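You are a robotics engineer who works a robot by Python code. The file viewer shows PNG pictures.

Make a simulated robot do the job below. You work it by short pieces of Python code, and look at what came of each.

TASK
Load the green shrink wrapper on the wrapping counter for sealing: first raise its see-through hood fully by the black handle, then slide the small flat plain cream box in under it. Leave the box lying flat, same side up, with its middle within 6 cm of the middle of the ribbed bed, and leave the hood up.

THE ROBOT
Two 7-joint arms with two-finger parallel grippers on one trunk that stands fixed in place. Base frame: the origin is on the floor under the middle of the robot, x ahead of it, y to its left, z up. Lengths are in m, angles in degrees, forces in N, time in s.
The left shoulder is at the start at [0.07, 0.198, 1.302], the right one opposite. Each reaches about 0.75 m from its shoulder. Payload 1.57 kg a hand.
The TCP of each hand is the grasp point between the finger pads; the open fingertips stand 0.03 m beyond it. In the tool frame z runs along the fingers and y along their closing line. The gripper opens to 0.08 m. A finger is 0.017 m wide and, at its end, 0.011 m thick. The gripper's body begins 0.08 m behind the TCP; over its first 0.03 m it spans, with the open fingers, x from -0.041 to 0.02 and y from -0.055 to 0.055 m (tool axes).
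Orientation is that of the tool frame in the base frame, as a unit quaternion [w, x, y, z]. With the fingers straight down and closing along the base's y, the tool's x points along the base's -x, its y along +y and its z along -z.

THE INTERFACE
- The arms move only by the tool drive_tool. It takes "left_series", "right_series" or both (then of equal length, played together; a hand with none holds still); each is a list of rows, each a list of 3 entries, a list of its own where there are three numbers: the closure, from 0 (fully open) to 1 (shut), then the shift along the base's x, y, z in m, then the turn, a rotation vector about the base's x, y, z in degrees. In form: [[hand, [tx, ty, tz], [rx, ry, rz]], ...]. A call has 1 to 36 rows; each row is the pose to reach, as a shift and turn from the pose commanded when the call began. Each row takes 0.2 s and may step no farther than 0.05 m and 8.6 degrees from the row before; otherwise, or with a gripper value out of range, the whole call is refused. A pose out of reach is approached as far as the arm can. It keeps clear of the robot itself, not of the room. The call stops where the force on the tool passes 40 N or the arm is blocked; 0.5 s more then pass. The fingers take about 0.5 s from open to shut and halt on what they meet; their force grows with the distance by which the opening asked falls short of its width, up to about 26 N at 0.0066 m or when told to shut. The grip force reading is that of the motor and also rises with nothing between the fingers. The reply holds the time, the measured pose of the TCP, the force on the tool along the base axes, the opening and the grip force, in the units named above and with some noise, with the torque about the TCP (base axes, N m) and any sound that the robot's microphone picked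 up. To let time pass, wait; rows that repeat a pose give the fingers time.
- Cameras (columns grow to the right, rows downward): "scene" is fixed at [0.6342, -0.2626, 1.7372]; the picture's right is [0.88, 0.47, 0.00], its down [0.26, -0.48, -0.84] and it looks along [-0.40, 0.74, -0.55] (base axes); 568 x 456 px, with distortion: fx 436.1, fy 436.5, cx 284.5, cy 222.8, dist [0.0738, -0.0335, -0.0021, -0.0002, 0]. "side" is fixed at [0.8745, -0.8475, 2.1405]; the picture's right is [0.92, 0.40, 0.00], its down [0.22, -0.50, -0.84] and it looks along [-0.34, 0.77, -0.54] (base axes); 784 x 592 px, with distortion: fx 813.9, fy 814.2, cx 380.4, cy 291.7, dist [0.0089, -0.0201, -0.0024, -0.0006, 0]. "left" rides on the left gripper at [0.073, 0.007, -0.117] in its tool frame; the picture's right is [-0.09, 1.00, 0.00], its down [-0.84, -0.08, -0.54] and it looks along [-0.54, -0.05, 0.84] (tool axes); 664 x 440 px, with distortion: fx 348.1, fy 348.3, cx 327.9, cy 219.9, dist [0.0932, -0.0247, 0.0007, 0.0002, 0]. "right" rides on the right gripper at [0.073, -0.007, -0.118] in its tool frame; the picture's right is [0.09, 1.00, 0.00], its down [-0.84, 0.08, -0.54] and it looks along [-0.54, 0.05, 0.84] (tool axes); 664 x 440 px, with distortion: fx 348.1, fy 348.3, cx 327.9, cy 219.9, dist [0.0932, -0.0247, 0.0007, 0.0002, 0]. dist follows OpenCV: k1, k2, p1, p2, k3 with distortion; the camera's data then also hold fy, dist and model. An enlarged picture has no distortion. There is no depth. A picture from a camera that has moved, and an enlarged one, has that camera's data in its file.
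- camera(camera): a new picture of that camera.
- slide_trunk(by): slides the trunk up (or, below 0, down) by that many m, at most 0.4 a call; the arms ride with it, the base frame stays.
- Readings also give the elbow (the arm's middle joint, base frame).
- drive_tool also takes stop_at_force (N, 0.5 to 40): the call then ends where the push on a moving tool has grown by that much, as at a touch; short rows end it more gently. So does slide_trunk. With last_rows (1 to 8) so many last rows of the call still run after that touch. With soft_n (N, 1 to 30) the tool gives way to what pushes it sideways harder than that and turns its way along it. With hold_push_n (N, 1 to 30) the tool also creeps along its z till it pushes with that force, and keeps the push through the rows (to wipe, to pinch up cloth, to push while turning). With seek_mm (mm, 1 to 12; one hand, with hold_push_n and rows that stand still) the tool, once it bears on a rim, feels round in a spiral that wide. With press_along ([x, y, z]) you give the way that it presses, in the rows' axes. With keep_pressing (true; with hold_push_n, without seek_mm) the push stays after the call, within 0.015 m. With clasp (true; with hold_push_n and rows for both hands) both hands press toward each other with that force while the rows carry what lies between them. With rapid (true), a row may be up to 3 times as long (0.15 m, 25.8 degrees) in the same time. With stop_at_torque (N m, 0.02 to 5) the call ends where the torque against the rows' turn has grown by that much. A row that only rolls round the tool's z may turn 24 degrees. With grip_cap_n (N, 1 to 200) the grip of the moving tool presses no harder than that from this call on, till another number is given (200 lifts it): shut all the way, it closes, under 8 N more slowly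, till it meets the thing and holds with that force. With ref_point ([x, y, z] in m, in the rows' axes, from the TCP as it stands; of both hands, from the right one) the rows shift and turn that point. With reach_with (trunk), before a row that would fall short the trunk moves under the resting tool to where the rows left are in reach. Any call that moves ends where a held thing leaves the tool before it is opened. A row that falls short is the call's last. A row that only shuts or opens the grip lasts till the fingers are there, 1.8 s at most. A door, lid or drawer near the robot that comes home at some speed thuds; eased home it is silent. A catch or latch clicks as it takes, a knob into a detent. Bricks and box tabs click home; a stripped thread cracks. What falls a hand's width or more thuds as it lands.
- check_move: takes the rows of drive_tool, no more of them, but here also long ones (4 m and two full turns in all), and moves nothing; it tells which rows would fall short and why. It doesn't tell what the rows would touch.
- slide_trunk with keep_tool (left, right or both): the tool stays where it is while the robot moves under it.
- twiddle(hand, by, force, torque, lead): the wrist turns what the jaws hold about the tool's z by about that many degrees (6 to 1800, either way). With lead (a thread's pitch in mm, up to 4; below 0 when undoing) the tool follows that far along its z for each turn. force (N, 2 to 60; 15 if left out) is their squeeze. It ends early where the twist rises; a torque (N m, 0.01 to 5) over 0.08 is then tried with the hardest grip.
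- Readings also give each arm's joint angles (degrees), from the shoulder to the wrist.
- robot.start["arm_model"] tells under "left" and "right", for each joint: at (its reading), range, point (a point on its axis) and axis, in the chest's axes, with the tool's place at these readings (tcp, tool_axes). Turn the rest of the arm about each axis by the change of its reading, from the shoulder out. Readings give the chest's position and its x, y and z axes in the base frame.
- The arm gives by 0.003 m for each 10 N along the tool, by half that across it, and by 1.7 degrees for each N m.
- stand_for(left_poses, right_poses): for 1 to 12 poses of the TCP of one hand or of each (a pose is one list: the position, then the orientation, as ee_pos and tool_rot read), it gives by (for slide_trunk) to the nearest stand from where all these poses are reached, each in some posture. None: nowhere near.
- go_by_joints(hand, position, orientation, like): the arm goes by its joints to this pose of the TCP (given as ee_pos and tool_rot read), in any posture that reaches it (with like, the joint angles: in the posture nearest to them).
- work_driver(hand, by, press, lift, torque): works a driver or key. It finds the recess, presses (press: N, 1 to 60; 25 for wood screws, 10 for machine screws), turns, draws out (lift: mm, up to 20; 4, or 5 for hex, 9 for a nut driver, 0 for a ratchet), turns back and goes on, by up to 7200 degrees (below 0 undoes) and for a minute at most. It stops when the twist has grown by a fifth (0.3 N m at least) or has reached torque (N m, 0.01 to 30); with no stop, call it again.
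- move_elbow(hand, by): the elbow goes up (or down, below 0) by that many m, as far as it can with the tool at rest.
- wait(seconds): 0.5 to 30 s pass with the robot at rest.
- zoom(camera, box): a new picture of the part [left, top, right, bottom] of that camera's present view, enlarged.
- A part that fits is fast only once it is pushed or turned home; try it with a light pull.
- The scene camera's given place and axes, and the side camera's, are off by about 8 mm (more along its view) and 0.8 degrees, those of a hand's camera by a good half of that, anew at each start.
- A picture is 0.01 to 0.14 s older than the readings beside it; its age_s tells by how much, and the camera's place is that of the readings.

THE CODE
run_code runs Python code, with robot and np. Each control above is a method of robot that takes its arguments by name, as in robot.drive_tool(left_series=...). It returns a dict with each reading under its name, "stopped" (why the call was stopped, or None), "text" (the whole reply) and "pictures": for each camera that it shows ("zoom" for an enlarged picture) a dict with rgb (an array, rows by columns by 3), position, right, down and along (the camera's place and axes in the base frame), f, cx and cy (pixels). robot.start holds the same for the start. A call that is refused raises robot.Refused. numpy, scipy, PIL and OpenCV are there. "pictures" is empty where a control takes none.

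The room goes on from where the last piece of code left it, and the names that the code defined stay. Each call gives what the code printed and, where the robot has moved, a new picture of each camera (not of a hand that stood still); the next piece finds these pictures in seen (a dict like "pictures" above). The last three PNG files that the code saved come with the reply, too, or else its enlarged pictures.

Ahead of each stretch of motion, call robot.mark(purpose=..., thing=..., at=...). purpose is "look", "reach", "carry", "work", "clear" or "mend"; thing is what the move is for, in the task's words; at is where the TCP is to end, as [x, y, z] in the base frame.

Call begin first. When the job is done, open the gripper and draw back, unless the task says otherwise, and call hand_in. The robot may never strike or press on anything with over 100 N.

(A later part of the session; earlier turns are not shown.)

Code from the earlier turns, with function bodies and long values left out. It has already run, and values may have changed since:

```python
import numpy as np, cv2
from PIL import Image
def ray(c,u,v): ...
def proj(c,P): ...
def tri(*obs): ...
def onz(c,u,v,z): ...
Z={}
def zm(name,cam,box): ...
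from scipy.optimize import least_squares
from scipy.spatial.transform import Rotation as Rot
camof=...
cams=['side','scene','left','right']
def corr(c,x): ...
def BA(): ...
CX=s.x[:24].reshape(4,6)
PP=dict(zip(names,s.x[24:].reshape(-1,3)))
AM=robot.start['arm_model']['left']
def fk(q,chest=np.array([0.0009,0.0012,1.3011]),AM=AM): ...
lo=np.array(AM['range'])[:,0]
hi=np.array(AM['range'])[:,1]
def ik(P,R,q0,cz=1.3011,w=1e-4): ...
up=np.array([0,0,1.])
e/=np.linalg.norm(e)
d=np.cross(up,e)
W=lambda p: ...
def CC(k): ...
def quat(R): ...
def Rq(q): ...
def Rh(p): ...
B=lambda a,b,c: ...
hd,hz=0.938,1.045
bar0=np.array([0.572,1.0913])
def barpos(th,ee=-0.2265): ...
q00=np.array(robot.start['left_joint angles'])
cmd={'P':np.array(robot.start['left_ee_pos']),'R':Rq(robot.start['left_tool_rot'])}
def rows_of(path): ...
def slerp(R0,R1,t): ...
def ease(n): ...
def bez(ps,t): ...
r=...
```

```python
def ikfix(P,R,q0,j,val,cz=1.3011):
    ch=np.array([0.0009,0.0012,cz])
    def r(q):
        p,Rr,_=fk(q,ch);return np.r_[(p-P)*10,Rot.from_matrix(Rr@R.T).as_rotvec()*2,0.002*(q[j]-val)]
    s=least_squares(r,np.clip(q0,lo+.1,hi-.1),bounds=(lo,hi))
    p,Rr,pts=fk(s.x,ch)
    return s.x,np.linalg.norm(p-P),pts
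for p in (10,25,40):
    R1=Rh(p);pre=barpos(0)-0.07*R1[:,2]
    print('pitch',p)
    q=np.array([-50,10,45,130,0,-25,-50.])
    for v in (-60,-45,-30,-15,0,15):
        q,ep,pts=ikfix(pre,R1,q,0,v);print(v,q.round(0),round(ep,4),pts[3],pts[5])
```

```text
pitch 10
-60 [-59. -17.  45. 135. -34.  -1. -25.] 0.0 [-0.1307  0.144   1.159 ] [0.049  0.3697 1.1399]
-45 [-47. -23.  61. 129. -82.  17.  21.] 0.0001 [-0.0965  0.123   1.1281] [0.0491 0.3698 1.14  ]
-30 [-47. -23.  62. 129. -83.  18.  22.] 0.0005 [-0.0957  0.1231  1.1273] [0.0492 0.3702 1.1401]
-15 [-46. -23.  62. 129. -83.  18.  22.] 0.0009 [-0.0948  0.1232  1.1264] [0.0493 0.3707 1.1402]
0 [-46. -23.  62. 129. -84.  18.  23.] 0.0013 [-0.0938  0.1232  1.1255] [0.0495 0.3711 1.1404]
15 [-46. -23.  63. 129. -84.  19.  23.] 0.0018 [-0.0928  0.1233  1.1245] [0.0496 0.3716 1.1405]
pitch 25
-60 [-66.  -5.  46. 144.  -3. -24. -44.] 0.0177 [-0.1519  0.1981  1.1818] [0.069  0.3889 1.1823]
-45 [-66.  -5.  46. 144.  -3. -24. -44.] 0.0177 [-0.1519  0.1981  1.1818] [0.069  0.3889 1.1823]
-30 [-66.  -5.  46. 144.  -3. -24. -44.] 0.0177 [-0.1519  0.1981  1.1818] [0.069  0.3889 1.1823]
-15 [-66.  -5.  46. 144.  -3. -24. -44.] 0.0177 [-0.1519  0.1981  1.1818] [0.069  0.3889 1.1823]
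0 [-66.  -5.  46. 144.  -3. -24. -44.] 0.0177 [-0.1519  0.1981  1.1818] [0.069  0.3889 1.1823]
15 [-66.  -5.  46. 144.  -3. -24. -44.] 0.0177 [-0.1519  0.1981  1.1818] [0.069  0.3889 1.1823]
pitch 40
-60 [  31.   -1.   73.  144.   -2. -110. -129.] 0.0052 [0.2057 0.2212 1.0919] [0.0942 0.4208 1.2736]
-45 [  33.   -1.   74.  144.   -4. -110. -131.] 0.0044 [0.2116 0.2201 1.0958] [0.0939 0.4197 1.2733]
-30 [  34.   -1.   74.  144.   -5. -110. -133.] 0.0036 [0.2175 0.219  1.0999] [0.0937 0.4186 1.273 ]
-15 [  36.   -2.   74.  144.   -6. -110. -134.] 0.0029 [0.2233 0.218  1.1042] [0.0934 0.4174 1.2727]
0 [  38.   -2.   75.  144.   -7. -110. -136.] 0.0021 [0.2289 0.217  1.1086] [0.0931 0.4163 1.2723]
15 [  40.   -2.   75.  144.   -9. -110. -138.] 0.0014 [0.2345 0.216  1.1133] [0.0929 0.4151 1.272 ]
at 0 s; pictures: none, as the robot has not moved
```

```python
def pitch_of(R):return np.degrees(np.arcsin(-R[2,2]))
for p,so in ((10,0.06),(15,0.055)):
    R1=Rh(p);pre=barpos(0)-so*R1[:,2]
    qg,ep,pts=ikfix(pre,R1,np.array([-50,10,45,130,0,-25,-50.]),0,-58)
    print('goal',qg.round(0),ep)
    path=[]
    for t in np.linspace(0,1,21)[1:]:
        P,R,pts=fk(q00+(qg-q00)*t);path.append((0.4*t,P,R))
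        print(round(t,2),W(P),'z',W(R[:,2]).round(2),'elb',pts[3].round(2),'wr',pts[5].round(2))
    path+=[(0.4,barpos(0),R1)]+[(1,barpos(th),Rh(p)) for th in range(5,76,5)]
    print(robot.check_move(left_series=rows_of(path))['text'])
```

```text
goal [-58. -14.  45. 133. -35.  -3. -23.] 5.4286659472212394e-11
0.05 [-0.0344  0.4728  1.3921] z [ 0.05  0.05 -1.  ] elb [0.03 0.38 1.47] wr [0.29 0.36 1.6 ]
0.1 [-0.0154  0.51    1.3657] z [ 0.11  0.11 -0.99] elb [0.05 0.4  1.44] wr [0.32 0.37 1.57]
0.15 [0.0037 0.5435 1.3387] z [ 0.19  0.16 -0.97] elb [0.07 0.42 1.42] wr [0.34 0.39 1.54]
0.2 [0.0217 0.5732 1.3119] z [ 0.26  0.21 -0.94] elb [0.08 0.43 1.39] wr [0.35 0.4  1.51]
0.25 [0.0373 0.5993 1.2859] z [ 0.34  0.26 -0.9 ] elb [0.09 0.44 1.36] wr [0.36 0.41 1.48]
0.3 [0.0492 0.6219 1.2613] z [ 0.41  0.32 -0.85] elb [0.09 0.45 1.32] wr [0.37 0.42 1.44]
0.35 [0.0561 0.6414 1.2382] z [ 0.48  0.38 -0.8 ] elb [0.09 0.45 1.29] wr [0.37 0.43 1.41]
0.4 [0.0571 0.6578 1.2167] z [ 0.52  0.44 -0.73] elb [0.09 0.44 1.25] wr [0.36 0.44 1.37]
0.45 [0.0513 0.6711 1.1968] z [ 0.55  0.52 -0.66] elb [0.08 0.44 1.22] wr [0.35 0.44 1.33]
0.5 [0.0385 0.6808 1.1783] z [ 0.55  0.59 -0.59] elb [0.06 0.42 1.19] wr [0.34 0.45 1.3 ]
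0.55 [0.0189 0.6863 1.1613] z [ 0.53  0.67 -0.52] elb [0.04 0.41 1.17] wr [0.32 0.45 1.27]
0.6 [-0.0067  0.6869  1.1458] z [ 0.49  0.75 -0.45] elb [0.02 0.39 1.15] wr [0.3  0.45 1.24]
0.65 [-0.037   0.6819  1.1323] z [ 0.43  0.81 -0.39] elb [0.   0.37 1.13] wr [0.27 0.45 1.21]
0.7 [-0.0703  0.671   1.1211] z [ 0.36  0.87 -0.33] elb [-0.02  0.34  1.12] wr [0.24 0.45 1.19]
0.75 [-0.1046  0.6542  1.1126] z [ 0.28  0.92 -0.28] elb [-0.05  0.31  1.11] wr [0.21 0.44 1.17]
0.8 [-0.1376  0.632   1.1069] z [ 0.21  0.95 -0.24] elb [-0.07  0.28  1.11] wr [0.18 0.43 1.16]
0.85 [-0.1675  0.6055  1.1038] z [ 0.14  0.97 -0.2 ] elb [-0.09  0.25  1.11] wr [0.15 0.42 1.15]
0.9 [-0.1927  0.5759  1.1028] z [ 0.08  0.98 -0.17] elb [-0.11  0.22  1.12] wr [0.11 0.41 1.14]
0.95 [-0.2123  0.5447  1.1025] z [ 0.03  0.99 -0.16] elb [-0.12  0.19  1.14] wr [0.08 0.39 1.14]
1.0 [-0.2265  0.5129  1.1017] z [-0.    0.98 -0.17] elb [-0.13  0.16  1.15] wr [0.06 0.38 1.14]
left hand would fall short: row 25, 26, 27, 28, 29 (row 25: joint 2 at its end (1 is at the shoulder); short by 0.018 m and 0.0 degrees; another posture of the arm reaches the last pose; with reach_with the robot looks for a place from which the rows are in reach)
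goal [-58. -12.  45. 143.   1. -18. -58.] 2.858616714527206e-11
0.05 [-0.0335  0.4651  1.3889] z [ 0.04  0.02 -1.  ] elb [0.03 0.38 1.47] wr [0.3  0.36 1.6 ]
0.1 [-0.0137  0.494   1.3591] z [ 0.1   0.04 -0.99] elb [0.05 0.4  1.45] wr [0.32 0.37 1.57]
0.15 [0.0066 0.5187 1.3285] z [ 0.16  0.06 -0.98] elb [0.07 0.42 1.42] wr [0.34 0.38 1.54]
0.2 [0.0265 0.5392 1.2982] z [ 0.24  0.08 -0.97] elb [0.08 0.43 1.39] wr [0.35 0.39 1.5 ]
0.25 [0.045  0.5561 1.2689] z [ 0.32  0.1  -0.94] elb [0.09 0.44 1.36] wr [0.36 0.4  1.47]
0.3 [0.0611 0.5699 1.2414] z [ 0.4   0.12 -0.91] elb [0.09 0.45 1.33] wr [0.37 0.4  1.43]
0.35 [0.0737 0.5814 1.2162] z [ 0.48  0.15 -0.86] elb [0.09 0.45 1.29] wr [0.37 0.41 1.4 ]
0.4 [0.0819 0.5913 1.1933] z [ 0.56  0.19 -0.81] elb [0.09 0.44 1.26] wr [0.37 0.41 1.36]
0.45 [0.0845 0.6    1.1729] z [ 0.61  0.24 -0.75] elb [0.08 0.44 1.23] wr [0.36 0.42 1.33]
0.5 [0.081  0.6077 1.1545] z [ 0.66  0.31 -0.69] elb [0.06 0.43 1.2 ] wr [0.34 0.42 1.3 ]
0.55 [0.0707 0.6143 1.138 ] z [ 0.68  0.38 -0.63] elb [0.05 0.41 1.17] wr [0.33 0.43 1.27]
0.6 [0.0533 0.6193 1.1233] z [ 0.67  0.47 -0.57] elb [0.03 0.39 1.15] wr [0.31 0.43 1.24]
0.65 [0.0291 0.6218 1.1103] z [ 0.65  0.56 -0.51] elb [0.   0.37 1.13] wr [0.28 0.43 1.22]
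0.7 [-0.0013  0.621   1.0993] z [ 0.59  0.65 -0.47] elb [-0.02  0.35  1.12] wr [0.25 0.43 1.2 ]
0.75 [-0.0367  0.6159  1.0907] z [ 0.52  0.74 -0.43] elb [-0.04  0.32  1.11] wr [0.22 0.43 1.18]
0.8 [-0.0757  0.6058  1.0853] z [ 0.43  0.82 -0.39] elb [-0.07  0.29  1.11] wr [0.19 0.42 1.17]
0.85 [-0.1163  0.5906  1.0836] z [ 0.32  0.88 -0.36] elb [-0.09  0.26  1.12] wr [0.16 0.42 1.16]
0.9 [-0.1564  0.5704  1.0864] z [ 0.21  0.92 -0.32] elb [-0.11  0.23  1.12] wr [0.12 0.41 1.15]
0.95 [-0.1938  0.5461  1.0938] z [ 0.1   0.95 -0.29] elb [-0.12  0.2   1.14] wr [0.09 0.4  1.16]
1.0 [-0.2265  0.5189  1.1055] z [-0.    0.97 -0.26] elb [-0.13  0.17  1.15] wr [0.06 0.38 1.16]
left hand would fall short: row 24, 25, 26, 27, 28, 29, 30, 31 (row 24: joint 2 at its end (1 is at the shoulder); short by 0.009 m and 0.0 degrees; another posture of the arm reaches the last pose; with reach_with the robot looks for a place from which the rows are in reach)
at 0 s; pictures: scene, side
```

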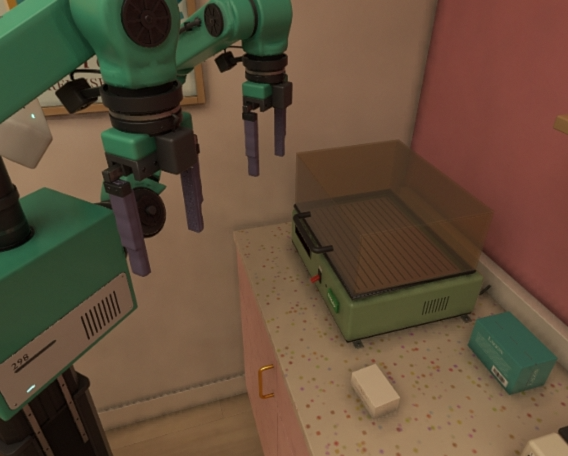

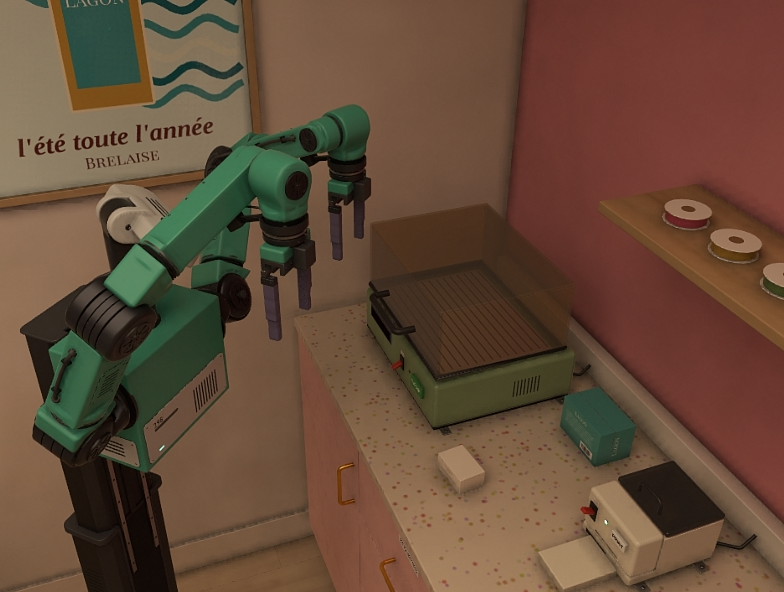

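```python
import time,re
def short(path):
    r=robot.check_move(left_series=rows_of(path));t=r['text']
    return t[:170].replace('left hand would fall short:','')
def sm(t,a,b):
    s=np.clip((t-a)/(b-a),0,1);return s*s*(3-2*s)
t0=time.time()
for dz in (0,0.06):
  for p in (0,10,20):
    for via in (B(-0.02,0.50,1.10),B(-0.25,0.55,1.25),B(0.05,0.5,1.0)):
        R1=Rh(p);o=-dz*up;pre=barpos(0)-0.06*R1[:,2]+o
        path=[(0.4*t,bez([cmd['P'],via+o,pre],t),slerp(cmd['R'],R1,sm(t,0.15,1.0))) for t in np.linspace(0,1,19)[1:]]
        path+=[(0.4,barpos(0)+o,R1)]+[(1,barpos(th)+o,Rh(p)) for th in range(5,76,5)]
        print(dz,p,W(via),short(path))
print(time.time()-t0)
```

```text
0 0 [-0.02  0.5   1.1 ]  row 7, 8, 9, 10, 11, 12, 13, 14, 15, 16, 17, 18, 19, 20, 21, 22, 23, 24, 25, 26, 27, 28 (row 7: joint 2, 4 at its end (1 is at the shoulder); 
0 0 [-0.25  0.55  1.25]  row 9, 10, 11, 12, 13, 14, 15, 16, 17, 18, 19, 20, 21, 22, 23, 24, 25, 26, 27 (row 9: joint 2, 4 at its end (1 is at the shoulder); short by 0
0 0 [0.05 0.5  1.  ]  row 7, 8, 9, 10, 11, 12, 13, 14, 15, 16, 17, 18, 19, 20, 21, 22, 23, 24, 25, 26, 27, 28, 29 (row 7: joint 2, 4 at its end (1 is at the shoulde
0 10 [-0.02  0.5   1.1 ]  row 8, 9, 10, 11, 12, 13, 14, 15, 16, 17, 18, 19, 20, 21, 22, 23, 24, 25, 26, 27 (row 8: joint 2, 4 at its end (1 is at the shoulder); short b
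0 10 [-0.25  0.55  1.25]  row 10, 11, 12, 13, 14, 15, 16, 17, 18, 19, 20, 21, 22, 23, 24, 25, 26 (row 10: joint 2, 4 at its end (1 is at the shoulder); short by 0.022 m
0 10 [0.05 0.5  1.  ]  row 7, 8, 9, 10, 11, 12, 13, 14, 15, 16, 17, 18, 19, 20, 21, 22, 23, 24, 25, 26, 27, 28 (row 7: joint 2, 4 at its end (1 is at the shoulder); 
0 20 [-0.02  0.5   1.1 ]  row 8, 9, 10, 11, 12, 13, 14, 15, 16, 17, 18, 19, 20, 21, 22, 23, 24, 25, 26 (row 8: joint 2, 4 at its end (1 is at the shoulder); short by 0.
0 20 [-0.25  0.55  1.25]  row 10, 11, 12, 13, 14, 15, 16, 17, 18, 19, 20, 21, 22, 23, 24, 34 (row 10: joint 2, 4 at its end (1 is at the shoulder); short by 0.01 m and 
0 20 [0.05 0.5  1.  ]  row 7, 8, 9, 10, 11, 12, 13, 14, 15, 16, 17, 18, 19, 20, 21, 22, 23, 24, 25, 26 (row 7: joint 2, 4 at its end (1 is at the shoulder); short by
0.06 0 [-0.02  0.5   1.1 ]  row 7, 8, 9, 10, 11, 12, 13, 14, 15, 16, 17, 18, 19, 20, 21, 22, 23, 24, 25, 26, 27, 28, 29 (row 7: joint 2, 4 at its end (1 is at the shoulde
0.06 0 [-0.25  0.55  1.25]  row 8, 9, 10, 11, 12, 13, 14, 15, 16, 17, 18, 19, 20, 21, 22, 23, 24, 25, 26, 27 (row 8: joint 2, 4 at its end (1 is at the shoulder); short b
0.06 0 [0.05 0.5  1.  ]  row 7, 8, 9, 10, 11, 12, 13, 14, 15, 16, 17, 18, 19, 20, 21, 22, 23, 24, 25, 26, 27, 28 (row 7: joint 2, 4 at its end (1 is at the shoulder); 
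0.06 10 [-0.02  0.5   1.1 ]  row 7, 8, 9, 10, 11, 12, 13, 14, 15, 16, 17, 18, 19, 20, 21, 22, 23, 24, 25, 26, 27, 28 (row 7: joint 2, 4 at its end (1 is at the shoulder); 
0.06 10 [-0.25  0.55  1.25]  row 9, 10, 11, 12, 13, 14, 15, 16, 17, 18, 19, 20, 21, 22, 23, 24, 25, 26 (row 9: joint 2, 4 at its end (1 is at the shoulder); short by 0.019
0.06 10 [0.05 0.5  1.  ]  row 7, 8, 9, 10, 11, 12, 13, 14, 15, 16, 17, 18, 19, 20, 21, 22, 23, 24, 25, 26, 27, 28 (row 7: joint 2, 4 at its end (1 is at the shoulder); 
0.06 20 [-0.02  0.5   1.1 ]  row 7, 8, 9, 10, 11, 12, 13, 14, 15, 16, 17, 18, 19, 20, 21, 22, 23, 24, 25, 26, 27 (row 7: joint 2, 4 at its end (1 is at the shoulder); shor
0.06 20 [-0.25  0.55  1.25]  row 9, 10, 11, 12, 13, 14, 15, 16, 17, 18, 19, 20, 21, 22, 23, 24, 25 (row 9: joint 2, 4 at its end (1 is at the shoulder); short by 0.007 m a
0.06 20 [0.05 0.5  1.  ]  row 7, 8, 9, 10, 11, 12, 13, 14, 15, 16, 17, 18, 19, 20, 21, 22, 23, 24, 25, 26, 27 (row 7: joint 2, 4 at its end (1 is at the shoulder); shor
14.028391122817993
at 0 s; pictures: scene, side
```

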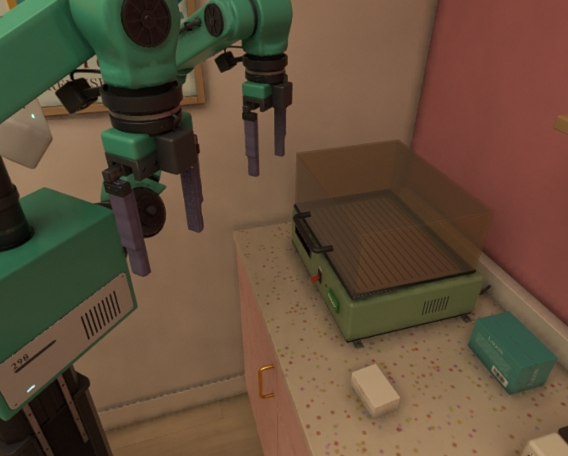

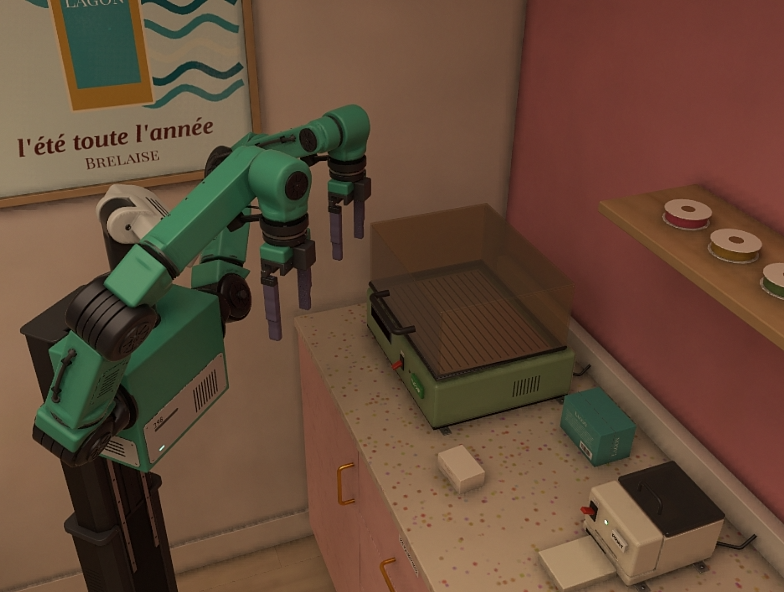

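```python
def boxdist(P,lo_,hi_):
    v=np.maximum(np.maximum(np.array(lo_)-P,P-np.array(hi_)),0);return np.linalg.norm(v,axis=-1)
EW=np.c_[e,d,up]
obst=[([-0.44,0.605,0.9],[-0.005,0.95,1.22]),([-0.315,0.563,1.082],[-0.138,0.62,1.10]),([-0.6,0.44,0],[1.5,1.1,0.905]),([0.085,0.57,0.9],[0.185,0.645,0.945]),([-0.2,0.575,0.95],[-0.17,0.62,0.98]),([-0.7,-1,0],[-0.56,2,3])]
handpts=[([0,s*0.046,z],0.011) for s in(-1,1) for z in(0.024,0,-0.04)]+[([x,y,-0.095],0.015) for x in(-0.03,0.01) for y in(-0.05,0.05)]+[([0.073,0,-0.125],0.025),([0,0,-0.15],0.045),([0,0,-0.21],0.05)]
HP=np.array([h[0] for h in handpts]);HR=np.array([h[1] for h in handpts])
def clear(q,cz,obst=obst):
    P,R,pts=fk(q,np.array([0.0009,0.0012,cz]))
    X=np.r_[P+HP@R.T,[pts[3],(pts[3]+pts[5])/2]]@EW;rr=np.r_[HR,0.06,0.05]
    return min((boxdist(X,*o)-rr).min() for o in obst)
rng=np.random.default_rng(0);out=[]
t0=time.time()
for cz in (1.301,1.361):
  for p in (5,15,25,35):
    for so in (0.075,):
      R1=Rh(p);pre=barpos(0)-so*R1[:,2]
      for k in range(14):
        q0=np.array([rng.uniform(-66,30),rng.uniform(-20,30),rng.uniform(20,100),130,rng.uniform(-160,160),rng.uniform(-90,90),rng.uniform(-160,160)])
        q,ep,er,pts=ik(pre,R1,q0,cz)
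        if ep>0.001 or er>0.5:continue
        cl=min(clear(q00+(q-q00)*t,cz) for t in np.linspace(0.1,0.9,17))
        out.append((cl,cz,p,q.round(0),pts[3].round(2)))
out.sort(key=lambda x:-x[0])
for o in out[:25]:print(o)
print(len(out),time.time()-t0)
```

```text
(np.float64(0.09353438179132503), 1.361, 35, array([  23.,  -17.,  111.,  137., -146.,   89.,   28.]), array([0.16, 0.15, 1.13]))
(np.float64(0.0912863160156991), 1.301, 35, array([  33.,   -6.,  110.,  144., -156.,  105.,   28.]), array([0.2 , 0.2 , 1.09]))
(np.float64(0.08779275492930629), 1.361, 35, array([  15.,  -18.,  106.,  136., -142.,   86.,   34.]), array([0.12, 0.15, 1.12]))
(np.float64(0.0868172753968718), 1.301, 35, array([  26.,   -7.,  108.,  143., -152.,  103.,   34.]), array([0.17, 0.19, 1.07]))
(np.float64(0.05656945684228433), 1.301, 5, array([  75.,   10.,  128.,  144.,   28., -115.,  170.]), array([0.3 , 0.26, 1.22]))
(np.float64(0.05627857940132394), 1.301, 25, array([ 100.,   14.,  101.,  144.,  -26., -102.,  156.]), array([0.3 , 0.28, 1.34]))
(np.float64(0.049381314159971004), 1.301, 35, array([ -14.,   -5.,   95.,  139., -131.,   85.,   65.]), array([0.  , 0.2 , 1.06]))
(np.float64(0.043672279044531276), 1.361, 35, array([ -22.,  -15.,   87.,  134., -129.,   67.,   60.]), array([-0.02,  0.16,  1.13]))
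(np.float64(0.04168476911653153), 1.361, 25, array([  75.,    4.,  115.,  142.,    2., -102.,  172.]), array([0.31, 0.24, 1.29]))
(np.float64(0.03836649943707461), 1.301, 5, array([  36.,  -23.,  127.,  126., -111.,   79.,   -2.]), array([0.2 , 0.12, 1.1 ]))
(np.float64(0.03706936530170411), 1.361, 35, array([ -27.,  -14.,   85.,  134., -128.,   65.,   63.]), array([-0.04,  0.17,  1.14]))
(np.float64(0.036067427514931236), 1.301, 35, array([ 92.,   4.,  90., 141., -37., -97., 172.]), array([0.32, 0.24, 1.31]))
(np.float64(0.035373990123018464), 1.301, 35, array([ -65.,    4.,   84.,  137., -115.,   50.,   96.]), array([-0.15,  0.24,  1.19]))
(np.float64(0.034744623576323325), 1.361, 35, array([ -28.,  -13.,   84.,  134., -128.,   64.,   64.]), array([-0.05,  0.17,  1.14]))
(np.float64(0.03248470934181137), 1.361, 5, array([  62.,    1.,  136.,  135.,   44., -105.,  172.]), array([0.28, 0.22, 1.23]))
(np.float64(0.024953113009155075), 1.301, 35, array([  71.,   -1.,   87.,  144.,  -24., -105., -169.]), array([0.31, 0.22, 1.22]))
(np.float64(0.02493989607875351), 1.301, 35, array([  71.,   -1.,   87.,  144.,  -24., -105., -169.]), array([0.31, 0.22, 1.22]))
(np.float64(0.019205398238530003), 1.301, 25, array([ -43.,  -14.,   81.,  138., -116.,   47.,   69.]), array([-0.1 ,  0.16,  1.12]))
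(np.float64(0.01909877613612333), 1.301, 25, array([ -52.,  -12.,   78.,  138., -115.,   41.,   74.]), array([-0.12,  0.17,  1.14]))
(np.float64(0.018784508105046376), 1.301, 25, array([ -46.,  -14.,   80.,  138., -116.,   45.,   71.]), array([-0.11,  0.17,  1.12]))
(np.float64(0.012233012668539756), 1.361, 35, array([ -53.,   -4.,   74.,  133., -123.,   48.,   83.]), array([-0.13,  0.21,  1.21]))
(np.float64(0.01160582801565244), 1.361, 25, array([ -33.,  -23.,   78.,  130., -116.,   43.,   49.]), array([-0.05,  0.13,  1.16]))
(np.float64(0.010463588783013688), 1.361, 35, array([  49.,  -12.,   94.,  144.,    0.,  -97., -155.]), array([0.26, 0.17, 1.2 ]))
(np.float64(0.010441932605339332), 1.361, 35, array([  49.,  -12.,   94.,  144.,    0.,  -97., -155.]), array([0.26, 0.17, 1.2 ]))
(np.float64(0.007619239773720043), 1.301, 15, array([ -45.,  -23.,   71.,  133., -100.,   28.,   44.]), array([-0.09,  0.12,  1.12]))
73 11.211450099945068
at 0 s; pictures: none, as the robot has not moved
```

```python
def Rhy(p,yaw):
    R=Rh(p);ax=R[:,1]*np.sign(R[2,1]+1e-9 if abs(p)<89 else 1)
    return Rot.from_rotvec(R[:,1]*np.radians(yaw)).as_matrix()@R
print(W(Rhy(0,20)[:,2]))
def short2(path):
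    r=robot.check_move(left_series=rows_of(path));t=r['text']
    return t.split('\n')[0].replace('left hand would fall short:','')[:200]
for dz in (0,):
  for p0,p1 in ((30,10),(45,10),(60,10)):
    for yaw in (0,15,30):
        R1=Rhy(p0,yaw);o=-dz*up;pre=barpos(0,-0.21)-0.06*R1[:,2]+o
        via=B(-0.15,0.55,1.28)
        path=[(0.4*t,bez([cmd['P'],via+o,pre],t),slerp(cmd['R'],R1,sm(t,0.15,1.0))) for t in np.linspace(0,1,19)[1:]]
        path+=[(0.4,barpos(0,-0.21)+o,R1)]+[(1,barpos(th,-0.21)+o,Rhy(p0+(p1-p0)*sm(th,30,75),yaw)) for th in range(5,86,5)]
        print(dz,p0,p1,yaw,short2(path))
```

```text
[-0.342   0.9397  0.    ]
0 30 10 0  row 11, 12, 13, 14, 15, 16, 17, 18, 19, 20, 21, 22, 23, 24, 35, 36 (row 11: joint 2, 4 at its end (1 is at the shoulder); short by 0.019 m and 7.0 degrees; no clear posture reaches the last pose from
0 30 10 15  row 11, 12, 13, 14, 15, 16, 17, 18, 19, 20, 21, 22, 23, 24, 35, 36 (row 11: joint 2, 4 at its end (1 is at the shoulder); short by 0.015 m and 6.0 degrees; no clear posture reaches the last pose from
0 30 10 30  row 11, 12, 13, 14, 15, 16, 17, 18, 19, 20, 21, 22, 23, 35, 36 (row 11: joint 2, 4 at its end (1 is at the shoulder); short by 0.008 m and 3.0 degrees; no clear posture reaches the last pose from her
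0 45 10 0  row 12, 13, 14, 15, 16, 17, 18, 19, 20, 35, 36 (row 12: joint 2, 4 at its end (1 is at the shoulder); short by 0.008 m and 3.0 degrees; no clear posture reaches the last pose from here; with reach_wi
0 45 10 15  row 12, 13, 14, 15, 16, 17, 18, 19, 20, 21, 22, 35, 36 (row 12: joint 2, 4 at its end (1 is at the shoulder); short by 0.007 m and 2.0 degrees; no clear posture reaches the last pose from here; with 
0 45 10 30  row 13, 14, 15, 16, 17, 18, 19, 20, 21, 35, 36 (row 13: joint 4 at its end (1 is at the shoulder); short by 0.016 m and 5.0 degrees; no clear posture reaches the last pose from here; with reach_with 
0 60 10 0  row 35, 36 (row 35: the arm is stretched; short by 0.009 m and 0.0 degrees; no clear posture reaches the last pose from here; with reach_with the robot looks for a place from which the rows are in re
0 60 10 15  row 35, 36 (row 35: the arm is stretched; short by 0.007 m and 0.0 degrees; no clear posture reaches the last pose from here; with reach_with the robot looks for a place from which the rows are in re
0 60 10 30  row 35, 36 (row 35: the arm is stretched; short by 0.026 m and 0.0 degrees; no clear posture reaches the last pose from here; with reach_with the robot looks for a place from which the rows are in re
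at 0 s; pictures: scene, side
```

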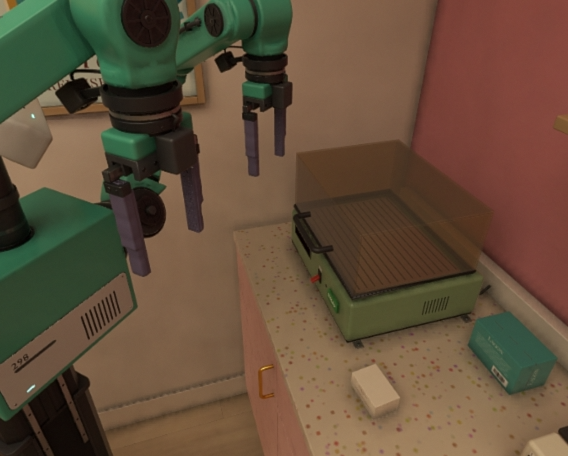

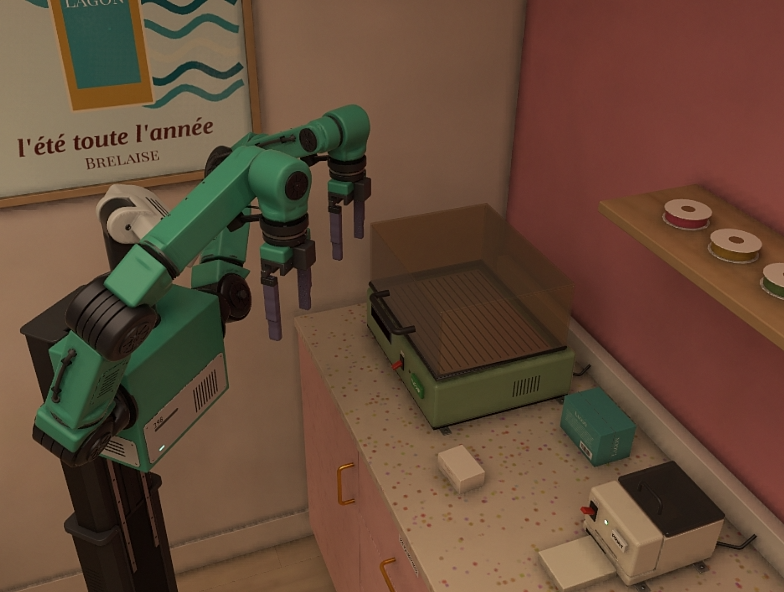

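```python
def Rb(az,p,cam_top):
    a=np.radians(az);pp=np.radians(p);h=np.array([np.cos(a),np.sin(a),0])
    z=np.cos(pp)*h-np.sin(pp)*up;x=(np.sin(pp)*h+np.cos(pp)*up)*(1 if cam_top else -1)
    return np.c_[x,np.cross(z,x),z]
bc=np.mean([PP[k] for k in('T1','T2','T3','T4')],0);bc[2]=0.925
la=(PP['T4']-PP['T1'])+(PP['T3']-PP['T2']);baz=np.degrees(np.arctan2(la[1],la[0]));print(bc,baz)
bed=B(-0.2245,0.777,1.06)
def sols(P,R,cz,n=24):
    o=[]
    for k in range(n):
        q0=np.array([rng.uniform(-60,160),rng.uniform(0,145),rng.uniform(-140,140),70,rng.uniform(-160,160),rng.uniform(-110,110),rng.uniform(-160,160)])
        q,ep,er,pts=ik(P,R,q0,cz)
        if ep<0.001 and er<0.5:o.append((q.round(0),pts[3].round(2)))
    return o
# follow own model along handle approach + arc
q=q00.copy();R1=Rh(58);pre=barpos(0,-0.22)-0.06*R1[:,2]
for t in np.linspace(0,1,11)[1:]:
    q,ep,er,pts=ik(bez([cmd['P'],B(-0.15,0.55,1.28),pre],t),slerp(cmd['R'],R1,sm(t,0.15,1)),q)
print('pre',q.round(0),ep,pts[3])
for th in range(0,80,10):
    q,ep,er,pts=ik(barpos(th,-0.22),Rh(58-48*sm(th,30,75)),q);print(th,q.round(0),round(ep,4),pts[3])
qe=q.copy()
for nm,azg,top,azp in (('1 top',baz,True,45),('2 top',baz+180,True,45),('2 under',baz+180,False,45),('1 under',baz,False,45)):
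    p=60 if nm[0]=='1' else 70;cz=1.30 if nm[0]=='1' else 1.18
    print(nm);q=qe.copy();P0,R0,_=fk(q)
    Rg=Rb(azg,p,top);Rp=Rb(azp,p,top)
    for t in np.linspace(0,1,11)[1:]:q,ep,er,pts=ik(P0+(bc-P0)*t,slerp(R0,Rg,t),q,cz)
    print(' grasp',q.round(0),round(ep,4),round(er,1),pts[3])
    for t in np.linspace(0,1,11)[1:]:q,ep,er,pts=ik(bc+(bed-bc)*t,slerp(Rg,Rp,t),q,cz)
    print(' place',q.round(0),round(ep,4),round(er,1),pts[3])
```

```text
[0.526  0.3357 0.925 ] -39.12958376575936
pre [104. 147. -96. 142.  64. -77. -49.] 0.0020489317185024853 [-0.1187  0.3573  1.2516]
0 [ 105.  142. -108.  135.   54.  -67.  -47.] 0.0 [-0.1046  0.3712  1.2472]
10 [107. 137. -95. 133.  64. -78. -50.] 0.0 [-0.0876  0.3882  1.2524]
20 [108. 127. -85. 124.  71. -88. -52.] 0.0 [-0.0545  0.4135  1.2637]
30 [109. 115. -77. 111.  73. -95. -55.] 0.0 [-0.0078  0.4365  1.282 ]
40 [109. 105. -74.  99.  68. -94. -59.] 0.0 [0.0299 0.4462 1.2966]
50 [109. 102. -74.  94.  60. -80. -61.] 0.0 [0.0441 0.4481 1.3013]
60 [107.  99. -78.  86.  51. -59. -58.] 0.0 [0.0576 0.4491 1.3043]
70 [104.  89. -81.  67.  46. -40. -57.] 0.0 [0.0999 0.4471 1.3146]
1 top
 grasp [ 64.  64. -99.  62. -51.  38. -65.] 0.0 0.0 [0.1882 0.4102 1.2377]
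 place [ 75.  88. -92.  41. -76.  49.  -4.] 0.0 0.0 [0.1044 0.4467 1.2907]
2 top
 grasp [  83.   35.  -91.   58.   82. -102.  -17.] 0.0 0.0 [0.2872 0.32   1.1531]
 place [ 100.   77.  -85.   45.   77.  -82. -168.] 0.0 0.0 [0.1509 0.4351 1.198 ]
2 under
 grasp [  85.   35.  -96.   58.   86. -100.  163.] 0.0 0.0 [0.2879 0.3202 1.1607]
 place [104.  77. -91.  45.  79. -82.  12.] 0.0 0.0 [0.1501 0.4351 1.2007]
1 under
 grasp [  73.   66. -103.   86.  100.  -34.  -28.] 0.0 0.0 [0.1888 0.415  1.2585]
 place [ 82.  92. -97.  69.  81. -49.  29.] 0.0 0.0 [0.0895 0.4485 1.2946]
at 0 s; pictures: none, as the robot has not moved
```

```python
def pclear(c,P,R,ob=None):
    hp=HP.copy();hp[:6,1]=np.sign(hp[:6,1])*(0.04*(1-c)+0.006)
    X=(P+hp@R.T)@EW
    return min((boxdist(X,*o)-HR).min() for o in (ob or obst))
def steps(path):
    P,R=cmd['P'],cmd['R'];m=[0,0]
    for c,P1,R1 in path:
        m=[max(m[0],np.linalg.norm(P1-P)),max(m[1],np.degrees(Rot.from_matrix(R1@R.T).magnitude()))];P,R=P1,R1
    return m
def report(r):
    print('stopped:',r['stopped'],'t',r['time_s'])
    P=np.array(r['left_ee_pos']);R=Rq(r['left_tool_rot'])
    print('W',W(P),'err',W(P-cmd['P']),'rot err',np.degrees(Rot.from_matrix(R@cmd['R'].T).magnitude()).round(2),'pitch',pitch_of(R).round(1))
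    print('F(e,d,z)',W(np.array(r['left_contact_force'])),'T',W(np.array(r['left_ft_torque'])),'open',r['left_gripper_width'],'grip',r['left_grip_force'])
    print('q',r['left_joint angles'],'elbow',r['left_elbow'],'chest',r['chest position'])
def go(path,**kw):
    r=robot.drive_tool(left_series=rows_of(path),**kw)
    if r['stopped'] is None: cmd['P'],cmd['R']=path[-1][1].copy(),path[-1][2].copy()
    else: cmd['P'],cmd['R']=np.array(r['left_ee_pos']),Rq(r['left_tool_rot']);print(r['text'])
    report(r);return r
EH=-0.222;R1=Rh(60);pre=barpos(0,EH)-0.06*R1[:,2]
path=[(0.5*sm(t,0.1,0.8),bez([cmd['P'],B(-0.16,0.55,1.29),pre],t),slerp(cmd['R'],R1,t)) for t in ease(13)]
print(steps(path),[round(pclear(*p),3) for p in path])
full=path+[(0.5,barpos(0,EH),R1)]+[(1,barpos(th,EH),Rh(60-50*sm(th,25,75))) for th in range(5,76,5)]
msg=short2(full);print(msg)
if 'row' not in msg or 'all' in msg.split('(')[0]:
    robot.mark(purpose='reach',thing='black handle of the hood',at=[float(x) for x in barpos(0,EH)])
    r=go(path)
```

```text
[np.float64(0.03286191051532892), np.float64(5.157948583597497)] [np.float64(0.192), np.float64(0.172), np.float64(0.148), np.float64(0.123), np.float64(0.097), np.float64(0.072), np.float64(0.048), np.float64(0.03), np.float64(0.023), np.float64(0.02), np.float64(0.018), np.float64(0.017), np.float64(0.017)]
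every row is in reach
at 0 s; pictures: scene, side
```

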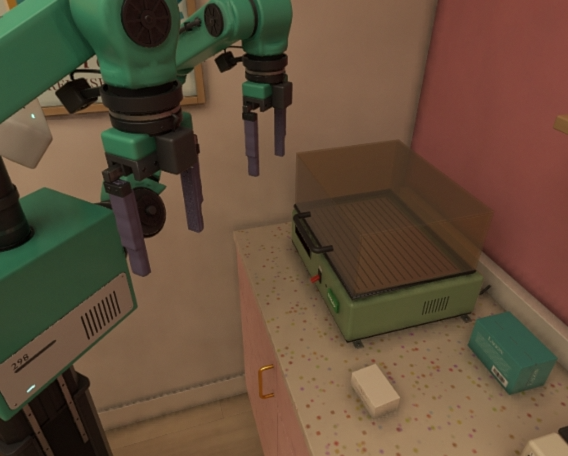

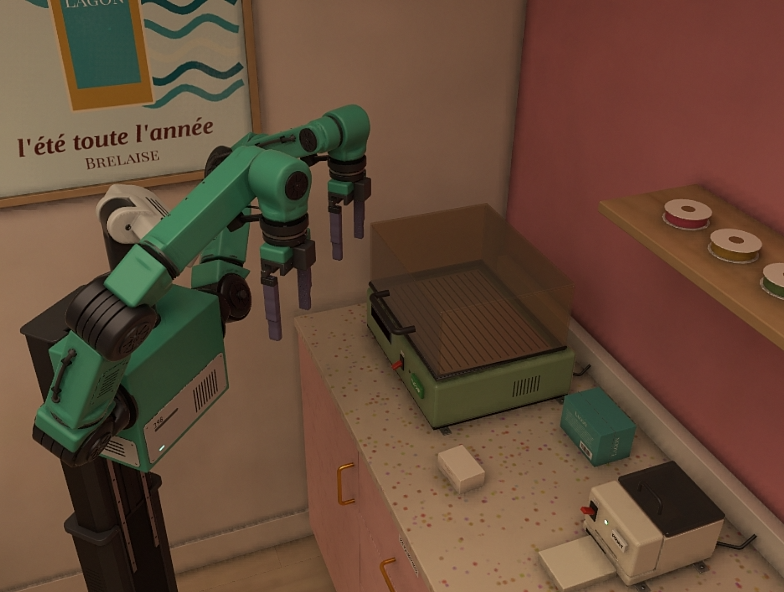

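```python
robot.mark(purpose='reach',thing='black handle of the hood',at=[float(x) for x in barpos(0,EH)])
r=go(path)
```

```text
stopped: None t 3.9
W [-0.2223  0.5417  1.1433] err [-0.0003 -0.0003  0.    ] rot err 0.13 pitch 60.1
F(e,d,z) [0.354  0.6361 0.1   ] T [0.0071 0.0354 0.    ] open 0.0403 grip 0.0
q [106.8, 146.8, -95.7, 141.7, 65.0, -79.9, -50.8] elbow [-0.1161, 0.3594, 1.2473] chest [0.0013, 0.0026, 1.3037]
at 4 s; pictures: scene, left, side
```

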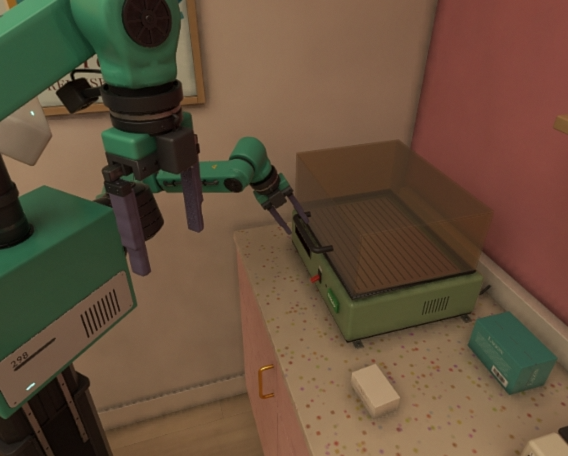

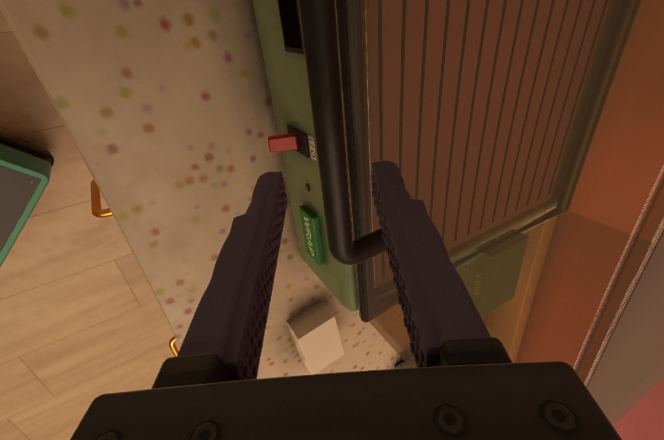

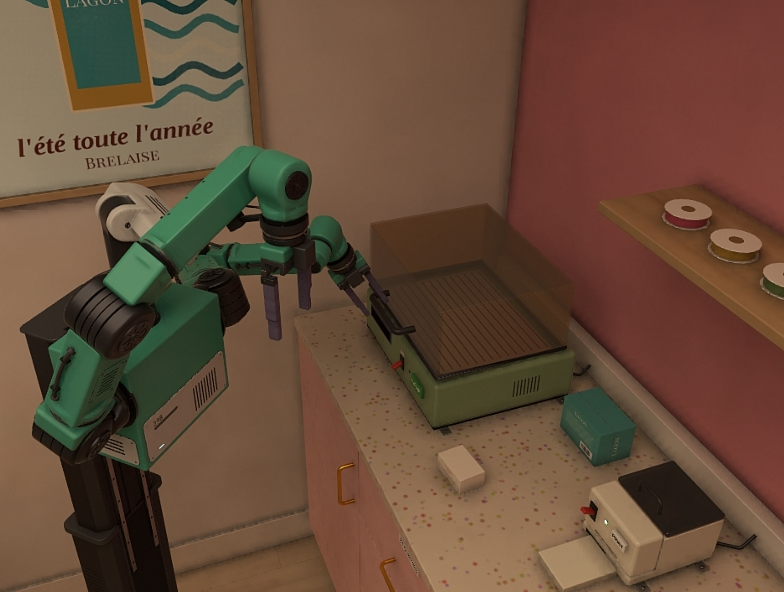

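```python
def overlay(name,cam,box,pts,lines=(),cx=None):
    c=zm(name,cam,box);camof[name]=cam
    if cx is not None:c=corr(c,cx)
    im=np.array(Image.open(name+'.png'))
    for P in pts:
        u=proj(c,P);cv2.circle(im,(int(round(u[0])),int(round(u[1]))),3,(0,255,255),1)
    for P,Q in lines:
        u=proj(c,P);v=proj(c,Q);cv2.line(im,tuple(int(round(x)) for x in u),tuple(int(round(x)) for x in v),(255,255,0),1)
    Image.fromarray(im).save(name+'.png');return c
def tips(r):
    P=np.array(r['left_ee_pos']);R=Rq(r['left_tool_rot']);w=r['left_gripper_width']/2+0.0055
    return [P+R@[0,s*w,0.03] for s in(-1,1)]
L=[(barpos(0,-0.30),barpos(0,-0.1467)),(barpos(0,-0.1467),PP['post'])]
pp=[PP[k] for k in('red','hole','wrap','post','corner','bFR','bBR')]+tips(r)
overlay('p','left',[230,60,450,340],pp,L)
overlay('q','side',[335,245,435,345],pp,L,CX[0])
overlay('s','left',[330,100,664,340],pp,L)
```

```text
at 4 s; pictures: p.png, q.png, s.png
```

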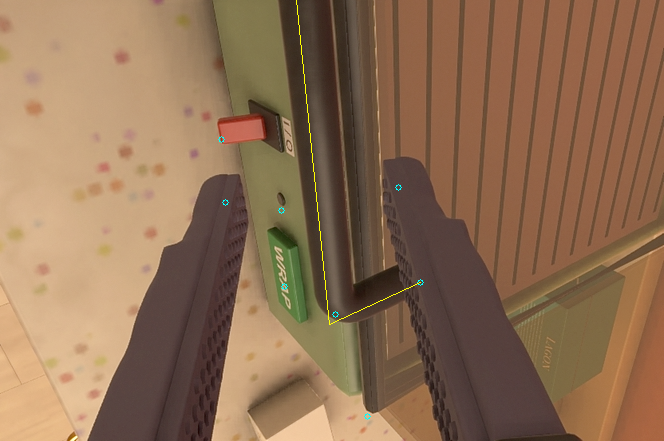

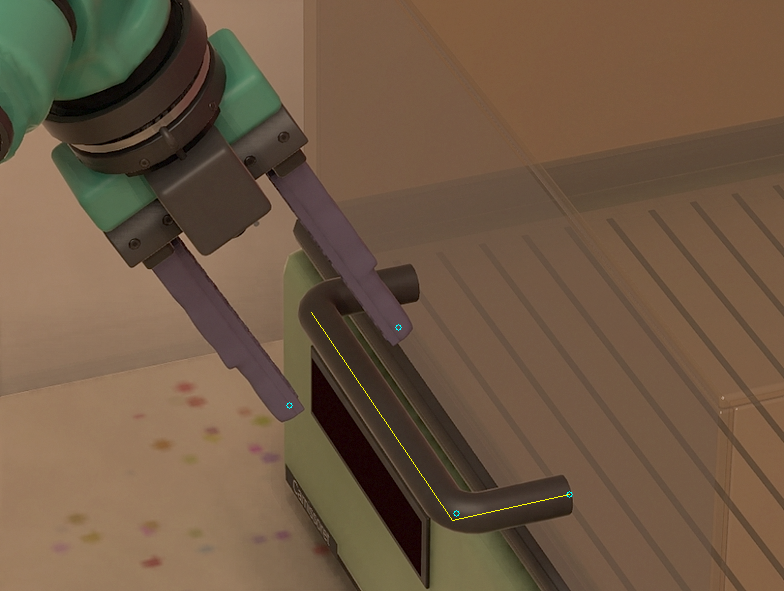

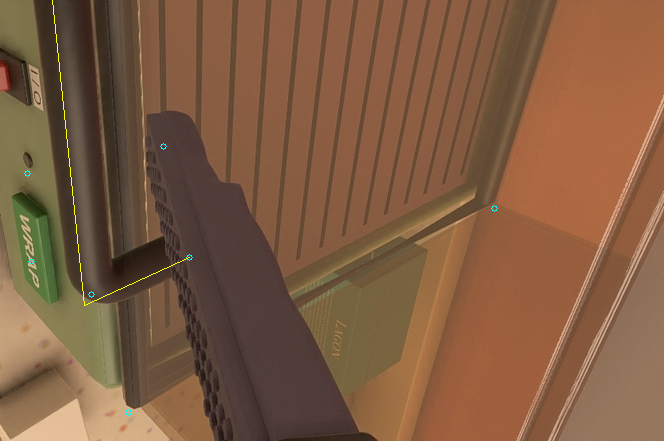

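```python
bar0=np.array([0.5746,1.0928]);hd,hz=0.939,1.046
G=barpos(0,EH)-0.001*R1[:,2];P0=cmd['P'].copy()
path=[(0.5+0.1*min(1,2*t),P0+(G-P0)*t+0.003*R1[:,1]*(min(1,2.5*t)-t),R1) for t in ease(5)]+[(1.0,G,R1)]
robot.mark(purpose='reach',thing='black handle of the hood',at=[float(x) for x in G])
r=go(path)
overlay('q','side',[335,245,435,345],tips(r),[(barpos(0,-0.30),barpos(0,-0.1467))],CX[0]);
```

```text
stopped: None t 5.7
W [-0.2212  0.5741  1.0939] err [0.0008 0.     0.0002] rot err 0.29 pitch 59.8
F(e,d,z) [-0.4226  2.2631  2.5   ] T [ 0.0071 -0.0212  0.02  ] open 0.0157 grip 26.4
q [105.3, 141.6, -106.2, 134.2, 57.4, -70.3, -48.3] elbow [-0.1035, 0.3736, 1.2465] chest [0.0018, 0.002, 1.299]
at 6 s; pictures: scene, left, side, q.png
```

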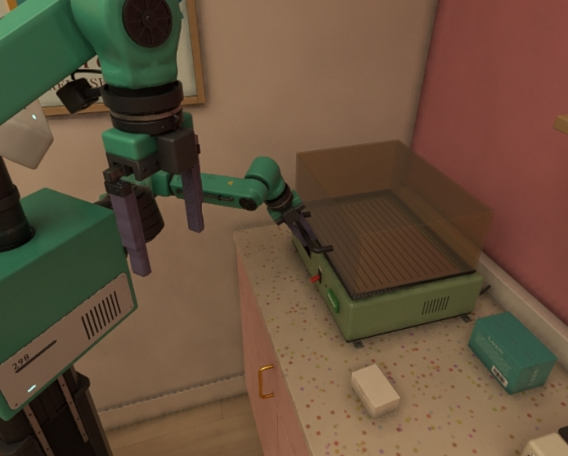

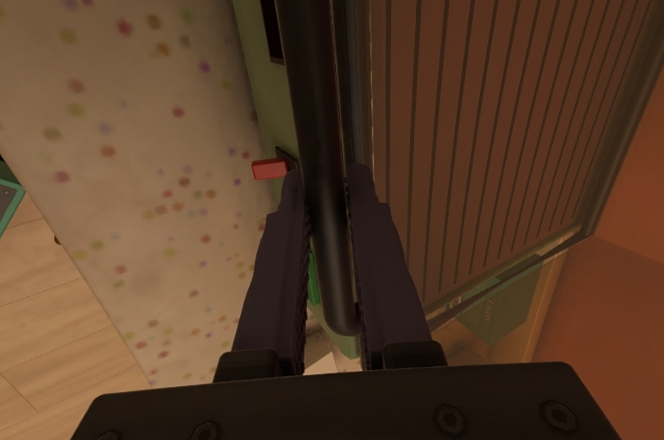

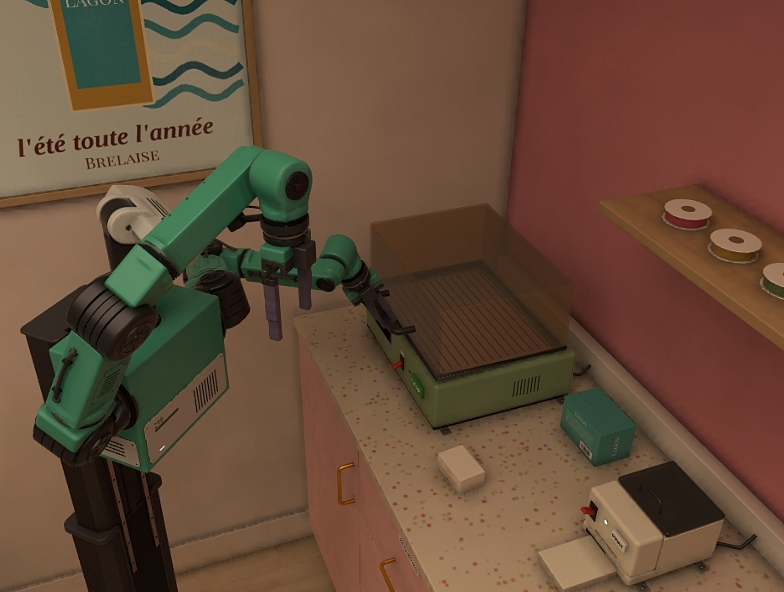

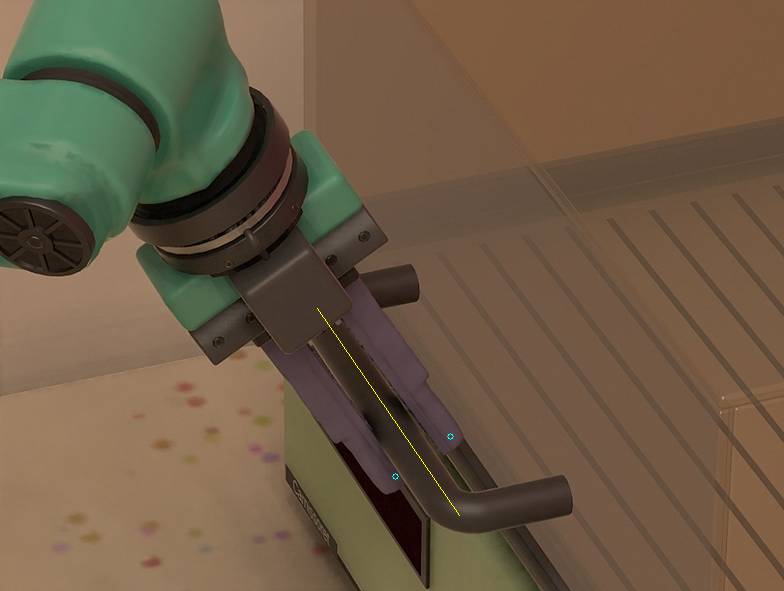

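```python
pit=lambda th:60-50*sm(th,20,75)
def arc(th,c=1.0,dr=0):
    R=Rh(pit(th));b=barpos(th,EH);h=B(EH,hd,hz);u=(b-h)/np.linalg.norm(b-h)
    return (c,b-0.001*R[:,2]+dr*u,R)
def rt(r,th):
    b=barpos(th,EH);h=B(EH,hd,hz);u=(b-h)/np.linalg.norm(b-h);t=np.cross(-e,u)
    if t@(barpos(th+1,EH)-b)<0:t=-t
    F=np.array(r['left_contact_force']);print('radial(out)',round(F@u,1),'tangential(open)',round(F@t,1))
path=[arc(30*t) for t in ease(10)]
print(steps(path),short2(path+[arc(th) for th in range(35,80,5)]))
robot.mark(purpose='work',thing='hood, raised by its black handle',at=[float(x) for x in barpos(70,EH)])
r=go(path);rt(r,30)
zm('t','side',[330,110,630,430]);camof['t']='side'
```

```text
[np.float64(0.023849258185880268), np.float64(1.5495904264462712)] every row is in reach
stopped: None t 8.1
W [-0.2208  0.6414  1.2703] err [ 0.0012 -0.0049  0.0007] rot err 0.72 pitch 56.3
F(e,d,z) [ 1.2657 -9.4762 -2.    ] T [-0.2899 -0.021   0.08  ] open 0.0156 grip 25.7
q [108.6, 116.5, -77.5, 113.1, 72.1, -93.5, -54.7] elbow [-0.0156, 0.4326, 1.2796] chest [-0.0011, -0.0014, 1.3026]
radial(out) 6.3 tangential(open) -7.3
at 8 s; pictures: scene, left, side, t.png
```

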